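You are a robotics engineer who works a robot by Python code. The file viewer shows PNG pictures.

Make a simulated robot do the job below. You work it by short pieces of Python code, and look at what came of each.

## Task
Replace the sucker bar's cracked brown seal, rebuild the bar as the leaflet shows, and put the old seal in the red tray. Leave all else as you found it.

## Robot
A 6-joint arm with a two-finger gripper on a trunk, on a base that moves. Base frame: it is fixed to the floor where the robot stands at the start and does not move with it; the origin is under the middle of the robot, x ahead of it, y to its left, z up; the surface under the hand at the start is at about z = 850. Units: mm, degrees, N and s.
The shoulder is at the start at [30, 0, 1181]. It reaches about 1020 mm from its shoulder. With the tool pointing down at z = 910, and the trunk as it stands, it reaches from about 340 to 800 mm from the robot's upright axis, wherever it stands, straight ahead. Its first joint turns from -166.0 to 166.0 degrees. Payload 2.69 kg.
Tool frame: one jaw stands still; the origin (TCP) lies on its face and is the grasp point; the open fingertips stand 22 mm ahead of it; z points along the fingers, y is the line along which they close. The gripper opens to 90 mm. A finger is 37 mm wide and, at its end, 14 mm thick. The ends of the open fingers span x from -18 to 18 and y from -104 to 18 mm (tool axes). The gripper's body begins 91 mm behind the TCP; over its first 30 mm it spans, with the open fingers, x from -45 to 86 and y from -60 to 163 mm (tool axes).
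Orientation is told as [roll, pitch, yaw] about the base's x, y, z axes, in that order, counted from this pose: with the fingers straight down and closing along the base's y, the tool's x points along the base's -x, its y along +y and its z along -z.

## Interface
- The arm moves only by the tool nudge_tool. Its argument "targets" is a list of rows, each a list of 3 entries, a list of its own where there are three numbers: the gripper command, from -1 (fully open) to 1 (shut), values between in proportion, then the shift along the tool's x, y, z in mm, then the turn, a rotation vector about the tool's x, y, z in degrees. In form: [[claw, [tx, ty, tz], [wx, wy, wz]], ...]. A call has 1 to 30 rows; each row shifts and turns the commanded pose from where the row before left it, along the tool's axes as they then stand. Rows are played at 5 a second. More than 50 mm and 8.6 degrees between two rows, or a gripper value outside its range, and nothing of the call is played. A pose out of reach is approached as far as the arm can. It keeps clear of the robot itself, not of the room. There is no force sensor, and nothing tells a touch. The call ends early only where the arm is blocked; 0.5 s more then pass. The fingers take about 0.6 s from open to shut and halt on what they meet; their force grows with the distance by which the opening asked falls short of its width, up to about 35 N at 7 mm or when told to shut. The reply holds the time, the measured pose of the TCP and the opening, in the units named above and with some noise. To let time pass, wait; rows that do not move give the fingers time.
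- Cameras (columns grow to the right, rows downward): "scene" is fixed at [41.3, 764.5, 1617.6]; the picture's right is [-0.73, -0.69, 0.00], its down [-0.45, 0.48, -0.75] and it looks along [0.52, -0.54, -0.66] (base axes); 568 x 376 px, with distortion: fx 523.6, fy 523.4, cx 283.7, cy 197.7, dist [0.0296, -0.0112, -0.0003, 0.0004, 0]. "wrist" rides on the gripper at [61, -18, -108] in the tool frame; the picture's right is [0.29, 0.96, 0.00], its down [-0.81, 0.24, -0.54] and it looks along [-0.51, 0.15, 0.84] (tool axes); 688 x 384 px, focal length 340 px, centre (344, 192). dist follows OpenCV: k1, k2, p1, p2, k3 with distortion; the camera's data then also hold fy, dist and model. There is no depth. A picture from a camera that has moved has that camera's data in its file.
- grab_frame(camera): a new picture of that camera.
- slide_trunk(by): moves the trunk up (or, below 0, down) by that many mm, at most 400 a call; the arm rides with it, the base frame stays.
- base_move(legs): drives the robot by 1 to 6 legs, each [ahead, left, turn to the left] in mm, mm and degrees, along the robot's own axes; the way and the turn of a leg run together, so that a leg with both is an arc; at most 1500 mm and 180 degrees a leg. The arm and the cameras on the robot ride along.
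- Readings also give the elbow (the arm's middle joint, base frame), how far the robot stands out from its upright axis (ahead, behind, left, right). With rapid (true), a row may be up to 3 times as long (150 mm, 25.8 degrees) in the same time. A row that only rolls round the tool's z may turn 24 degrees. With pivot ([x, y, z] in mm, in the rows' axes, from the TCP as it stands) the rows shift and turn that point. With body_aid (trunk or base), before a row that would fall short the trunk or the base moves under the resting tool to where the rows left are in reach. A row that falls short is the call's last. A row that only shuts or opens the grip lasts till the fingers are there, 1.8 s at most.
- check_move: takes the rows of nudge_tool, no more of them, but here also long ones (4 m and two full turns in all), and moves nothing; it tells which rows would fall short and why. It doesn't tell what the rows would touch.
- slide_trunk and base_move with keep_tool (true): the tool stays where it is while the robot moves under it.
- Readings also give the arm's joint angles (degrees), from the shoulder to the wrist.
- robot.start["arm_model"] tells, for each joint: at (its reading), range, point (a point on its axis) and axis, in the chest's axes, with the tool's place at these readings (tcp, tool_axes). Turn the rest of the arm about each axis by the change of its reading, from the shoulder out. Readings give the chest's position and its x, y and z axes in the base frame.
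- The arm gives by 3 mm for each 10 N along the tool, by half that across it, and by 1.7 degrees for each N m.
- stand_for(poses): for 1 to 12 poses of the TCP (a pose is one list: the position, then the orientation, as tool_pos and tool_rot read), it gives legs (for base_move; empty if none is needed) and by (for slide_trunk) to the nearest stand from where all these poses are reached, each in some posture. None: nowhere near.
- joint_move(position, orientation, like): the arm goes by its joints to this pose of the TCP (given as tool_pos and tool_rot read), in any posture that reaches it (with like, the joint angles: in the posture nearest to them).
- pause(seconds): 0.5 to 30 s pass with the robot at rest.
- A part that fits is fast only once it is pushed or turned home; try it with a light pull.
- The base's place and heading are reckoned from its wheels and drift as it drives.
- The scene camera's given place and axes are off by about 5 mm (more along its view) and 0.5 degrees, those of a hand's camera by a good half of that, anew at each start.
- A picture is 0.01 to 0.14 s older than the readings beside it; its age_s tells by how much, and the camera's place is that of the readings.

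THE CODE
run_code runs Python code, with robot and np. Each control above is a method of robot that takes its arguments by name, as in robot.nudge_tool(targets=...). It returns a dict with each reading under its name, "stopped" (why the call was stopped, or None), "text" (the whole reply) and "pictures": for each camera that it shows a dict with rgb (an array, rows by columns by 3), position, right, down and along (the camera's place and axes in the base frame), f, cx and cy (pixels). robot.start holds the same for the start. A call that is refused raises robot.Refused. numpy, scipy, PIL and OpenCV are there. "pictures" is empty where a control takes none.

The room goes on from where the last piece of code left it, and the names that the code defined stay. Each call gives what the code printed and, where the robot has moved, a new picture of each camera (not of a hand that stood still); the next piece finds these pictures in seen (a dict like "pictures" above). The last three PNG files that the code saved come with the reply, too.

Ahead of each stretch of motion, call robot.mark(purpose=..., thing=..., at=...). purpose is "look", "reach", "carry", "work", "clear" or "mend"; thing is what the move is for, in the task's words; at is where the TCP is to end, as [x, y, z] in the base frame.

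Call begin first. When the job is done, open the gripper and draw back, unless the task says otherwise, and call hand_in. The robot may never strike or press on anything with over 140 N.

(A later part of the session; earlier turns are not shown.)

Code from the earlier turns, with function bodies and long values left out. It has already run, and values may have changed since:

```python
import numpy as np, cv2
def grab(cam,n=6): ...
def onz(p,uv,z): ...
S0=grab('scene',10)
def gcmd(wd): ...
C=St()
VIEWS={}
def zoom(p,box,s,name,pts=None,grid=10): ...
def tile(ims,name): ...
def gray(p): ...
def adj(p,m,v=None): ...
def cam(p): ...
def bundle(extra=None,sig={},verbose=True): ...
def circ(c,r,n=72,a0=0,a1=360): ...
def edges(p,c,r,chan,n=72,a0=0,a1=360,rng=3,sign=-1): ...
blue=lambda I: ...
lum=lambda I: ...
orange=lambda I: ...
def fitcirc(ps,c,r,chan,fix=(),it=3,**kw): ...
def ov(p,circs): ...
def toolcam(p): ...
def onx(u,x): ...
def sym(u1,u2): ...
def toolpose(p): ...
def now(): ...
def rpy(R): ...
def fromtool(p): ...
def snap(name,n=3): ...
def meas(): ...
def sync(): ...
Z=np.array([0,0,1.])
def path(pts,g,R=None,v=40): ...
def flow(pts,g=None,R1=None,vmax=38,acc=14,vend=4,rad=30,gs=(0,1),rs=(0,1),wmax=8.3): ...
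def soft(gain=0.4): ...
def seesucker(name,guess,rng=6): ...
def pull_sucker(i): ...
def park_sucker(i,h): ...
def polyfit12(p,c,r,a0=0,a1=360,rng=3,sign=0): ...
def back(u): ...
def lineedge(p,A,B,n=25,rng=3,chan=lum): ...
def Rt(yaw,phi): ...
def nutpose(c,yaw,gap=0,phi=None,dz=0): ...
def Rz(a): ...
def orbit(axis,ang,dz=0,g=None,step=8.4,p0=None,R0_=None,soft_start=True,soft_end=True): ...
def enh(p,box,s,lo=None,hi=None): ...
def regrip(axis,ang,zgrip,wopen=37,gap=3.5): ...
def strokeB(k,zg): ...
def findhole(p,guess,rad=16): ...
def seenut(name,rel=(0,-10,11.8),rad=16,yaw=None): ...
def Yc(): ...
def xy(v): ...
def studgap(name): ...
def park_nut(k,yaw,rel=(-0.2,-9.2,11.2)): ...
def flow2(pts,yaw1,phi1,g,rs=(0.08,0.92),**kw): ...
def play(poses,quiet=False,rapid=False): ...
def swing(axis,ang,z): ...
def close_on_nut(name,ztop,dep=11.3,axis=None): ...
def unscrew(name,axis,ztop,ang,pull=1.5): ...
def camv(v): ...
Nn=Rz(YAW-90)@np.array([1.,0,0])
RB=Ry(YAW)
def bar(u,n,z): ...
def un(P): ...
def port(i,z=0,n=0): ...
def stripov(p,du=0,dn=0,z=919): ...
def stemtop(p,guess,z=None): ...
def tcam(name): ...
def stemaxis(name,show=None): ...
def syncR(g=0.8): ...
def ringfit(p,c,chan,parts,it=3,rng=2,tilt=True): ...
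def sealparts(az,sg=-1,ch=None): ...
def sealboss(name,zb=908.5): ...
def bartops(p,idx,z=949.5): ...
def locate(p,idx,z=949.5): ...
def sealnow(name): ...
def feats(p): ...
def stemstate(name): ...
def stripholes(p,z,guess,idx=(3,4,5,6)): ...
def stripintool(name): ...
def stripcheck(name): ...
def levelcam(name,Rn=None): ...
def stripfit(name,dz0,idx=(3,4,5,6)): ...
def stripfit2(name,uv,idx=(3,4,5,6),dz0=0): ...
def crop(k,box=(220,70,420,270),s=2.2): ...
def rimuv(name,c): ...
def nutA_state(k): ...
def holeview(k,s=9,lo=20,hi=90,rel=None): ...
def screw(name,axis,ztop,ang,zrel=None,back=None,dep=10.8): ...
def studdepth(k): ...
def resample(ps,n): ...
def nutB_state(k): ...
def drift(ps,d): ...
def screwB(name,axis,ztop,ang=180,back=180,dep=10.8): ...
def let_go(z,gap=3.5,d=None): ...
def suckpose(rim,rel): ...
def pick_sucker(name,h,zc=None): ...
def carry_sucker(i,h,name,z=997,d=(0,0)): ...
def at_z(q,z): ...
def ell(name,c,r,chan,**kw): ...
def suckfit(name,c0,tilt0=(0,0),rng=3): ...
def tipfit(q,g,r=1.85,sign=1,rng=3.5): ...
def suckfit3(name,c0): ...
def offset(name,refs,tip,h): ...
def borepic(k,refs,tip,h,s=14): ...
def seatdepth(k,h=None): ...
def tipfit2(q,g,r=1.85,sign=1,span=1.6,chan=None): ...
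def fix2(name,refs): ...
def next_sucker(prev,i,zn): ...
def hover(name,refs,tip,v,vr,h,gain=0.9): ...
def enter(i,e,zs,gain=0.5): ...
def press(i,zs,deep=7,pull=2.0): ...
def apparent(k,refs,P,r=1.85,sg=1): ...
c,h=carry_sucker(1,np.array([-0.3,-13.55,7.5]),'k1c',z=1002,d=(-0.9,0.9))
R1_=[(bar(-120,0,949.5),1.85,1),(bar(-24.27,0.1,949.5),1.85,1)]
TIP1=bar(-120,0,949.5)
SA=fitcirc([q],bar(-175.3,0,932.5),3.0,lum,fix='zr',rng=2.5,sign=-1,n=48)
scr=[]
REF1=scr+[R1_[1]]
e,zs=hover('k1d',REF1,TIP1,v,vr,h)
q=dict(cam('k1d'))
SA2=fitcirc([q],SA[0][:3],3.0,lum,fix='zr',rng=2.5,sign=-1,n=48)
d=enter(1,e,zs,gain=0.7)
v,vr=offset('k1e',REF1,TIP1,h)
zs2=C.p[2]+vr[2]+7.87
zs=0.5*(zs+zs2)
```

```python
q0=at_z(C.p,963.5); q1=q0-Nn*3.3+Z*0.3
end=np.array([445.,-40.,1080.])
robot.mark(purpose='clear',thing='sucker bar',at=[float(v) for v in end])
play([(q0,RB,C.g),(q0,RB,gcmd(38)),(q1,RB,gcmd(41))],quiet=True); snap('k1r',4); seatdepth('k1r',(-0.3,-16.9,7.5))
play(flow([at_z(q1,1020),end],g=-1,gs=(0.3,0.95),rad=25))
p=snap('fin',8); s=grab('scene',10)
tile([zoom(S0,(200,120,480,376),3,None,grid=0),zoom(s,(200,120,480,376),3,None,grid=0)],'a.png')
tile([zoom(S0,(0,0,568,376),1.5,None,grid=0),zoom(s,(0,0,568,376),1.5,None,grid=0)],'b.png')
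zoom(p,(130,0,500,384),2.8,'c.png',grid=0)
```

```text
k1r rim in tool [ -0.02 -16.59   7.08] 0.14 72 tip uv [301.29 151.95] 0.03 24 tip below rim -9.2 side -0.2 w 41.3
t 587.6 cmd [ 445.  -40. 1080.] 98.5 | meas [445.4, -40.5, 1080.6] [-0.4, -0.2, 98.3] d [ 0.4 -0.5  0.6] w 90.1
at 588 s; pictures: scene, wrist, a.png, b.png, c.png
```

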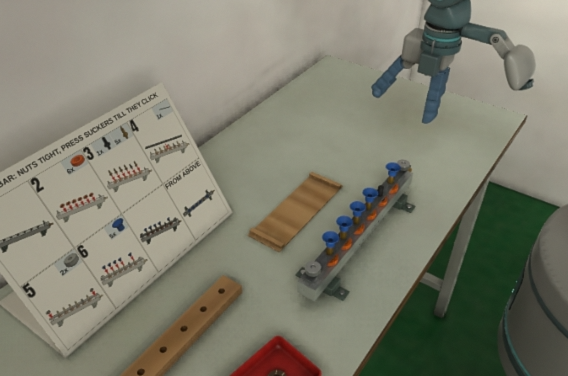

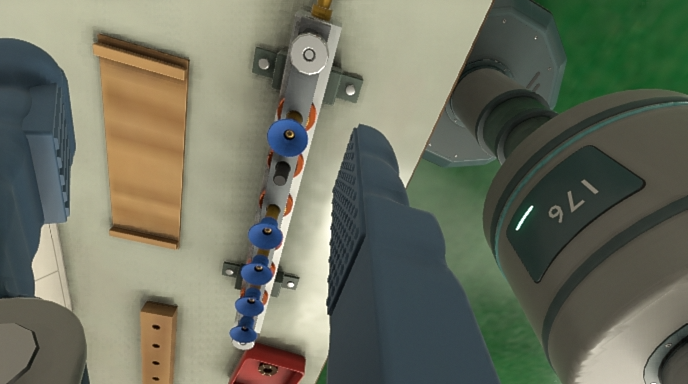

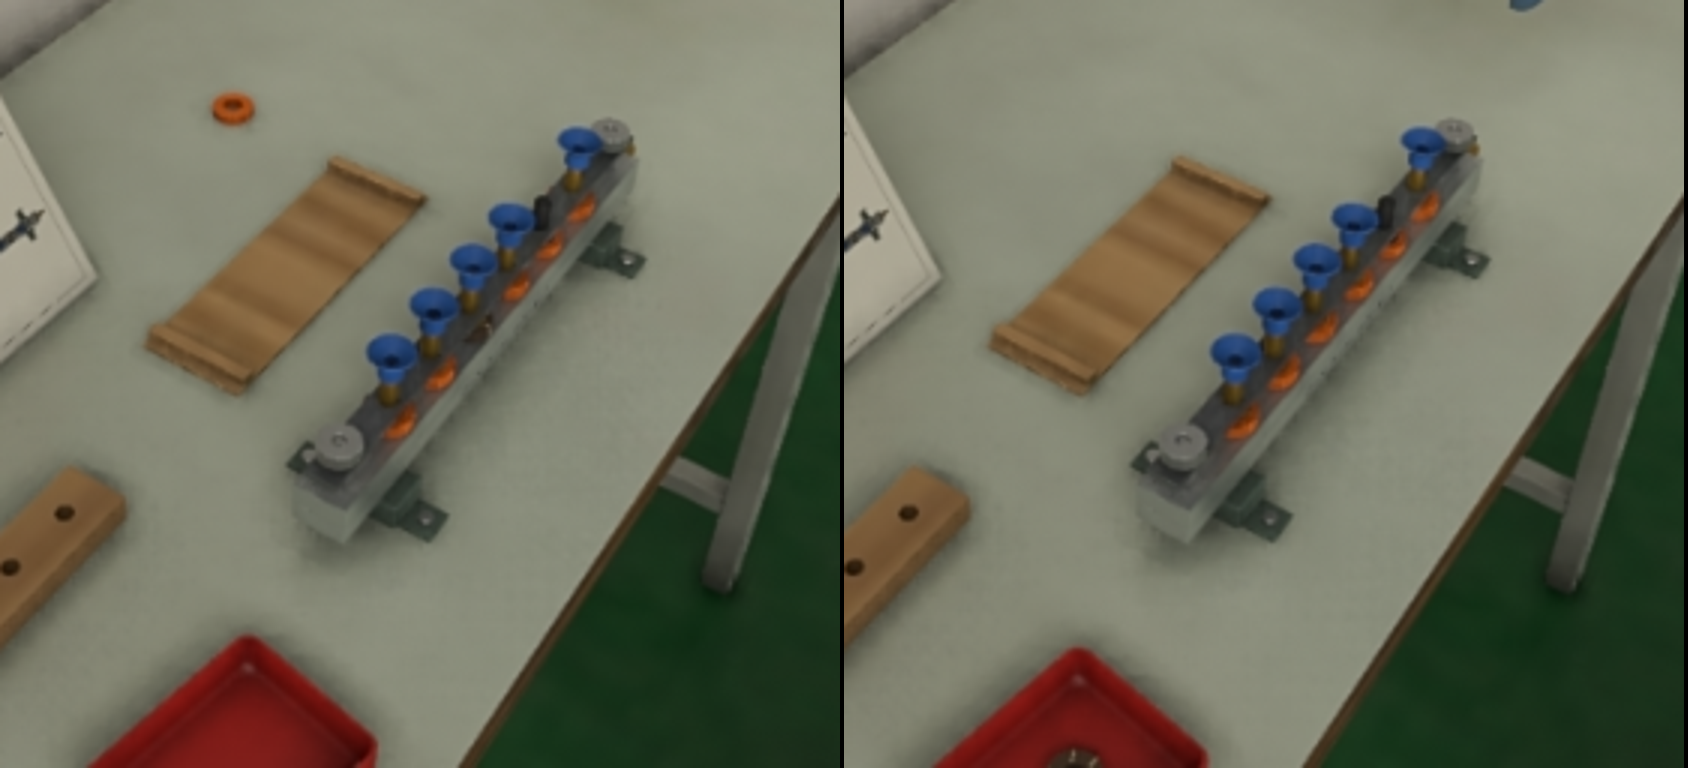

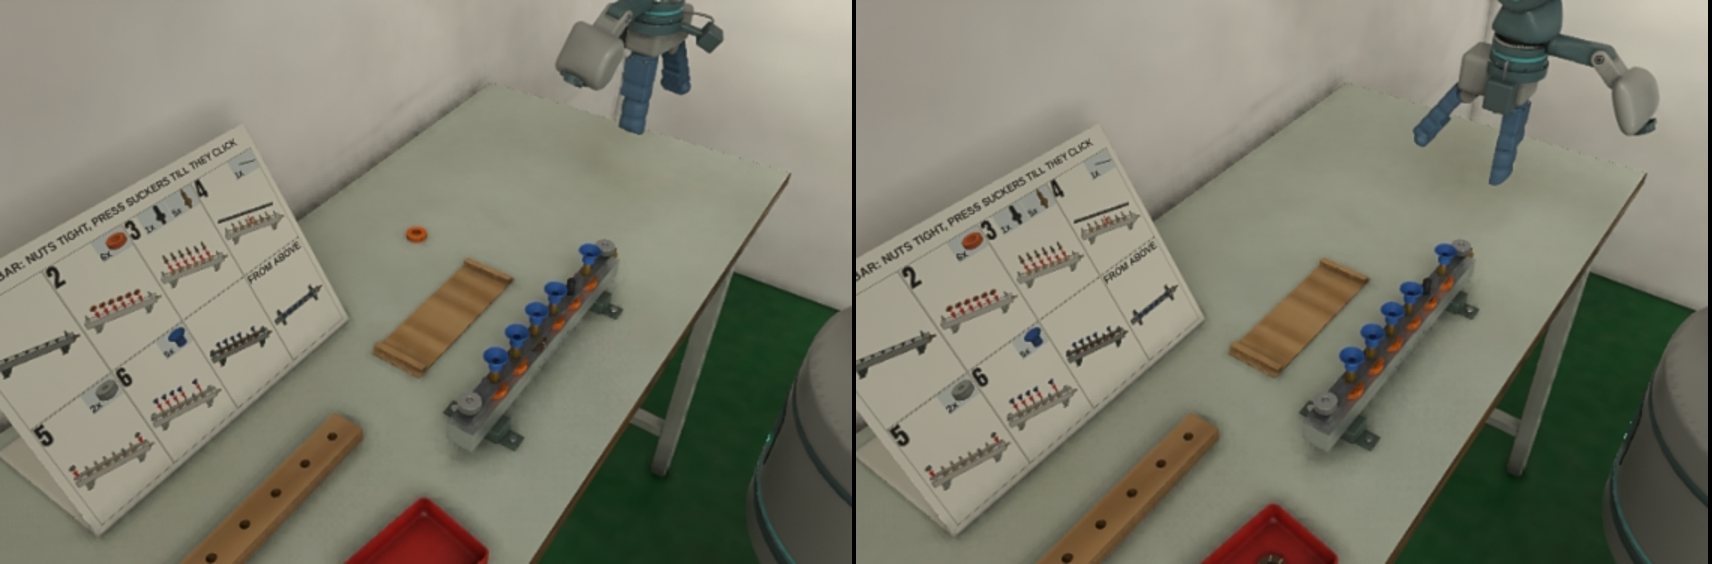

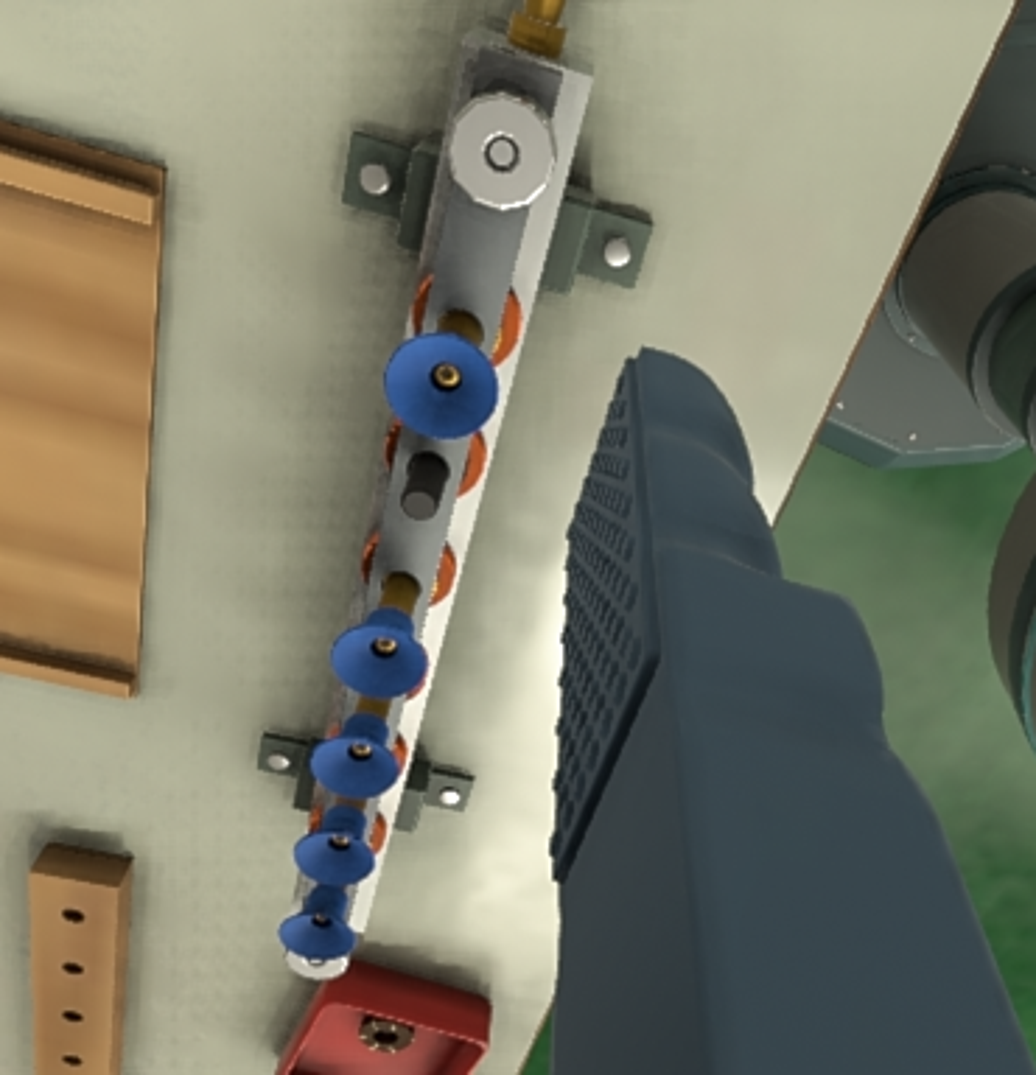

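```python
A=S0['rgb'].astype(float); B=s['rgb'].astype(float); B=B*(A[150:300,20:200].mean((0,1))/B[150:300,20:200].mean((0,1)))
D=dict(s); D['rgb']=np.abs(A-B)*4
zoom(D,(0,0,568,376),2.4,'a.png',grid=0)
```

```text
at 588 s; pictures: a.png
```

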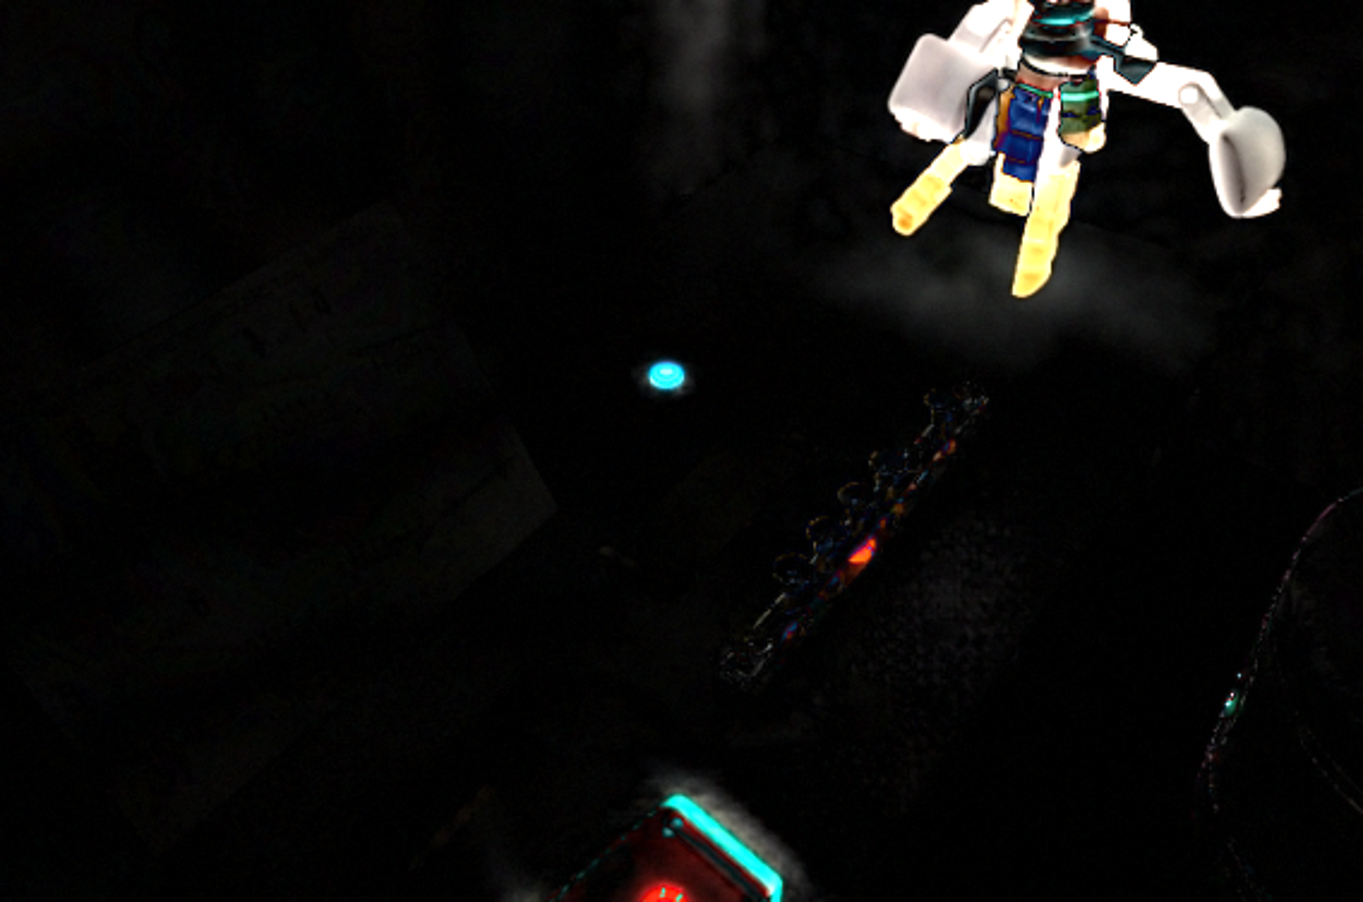

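Request:
hand_in()

```text
Handed in.
```

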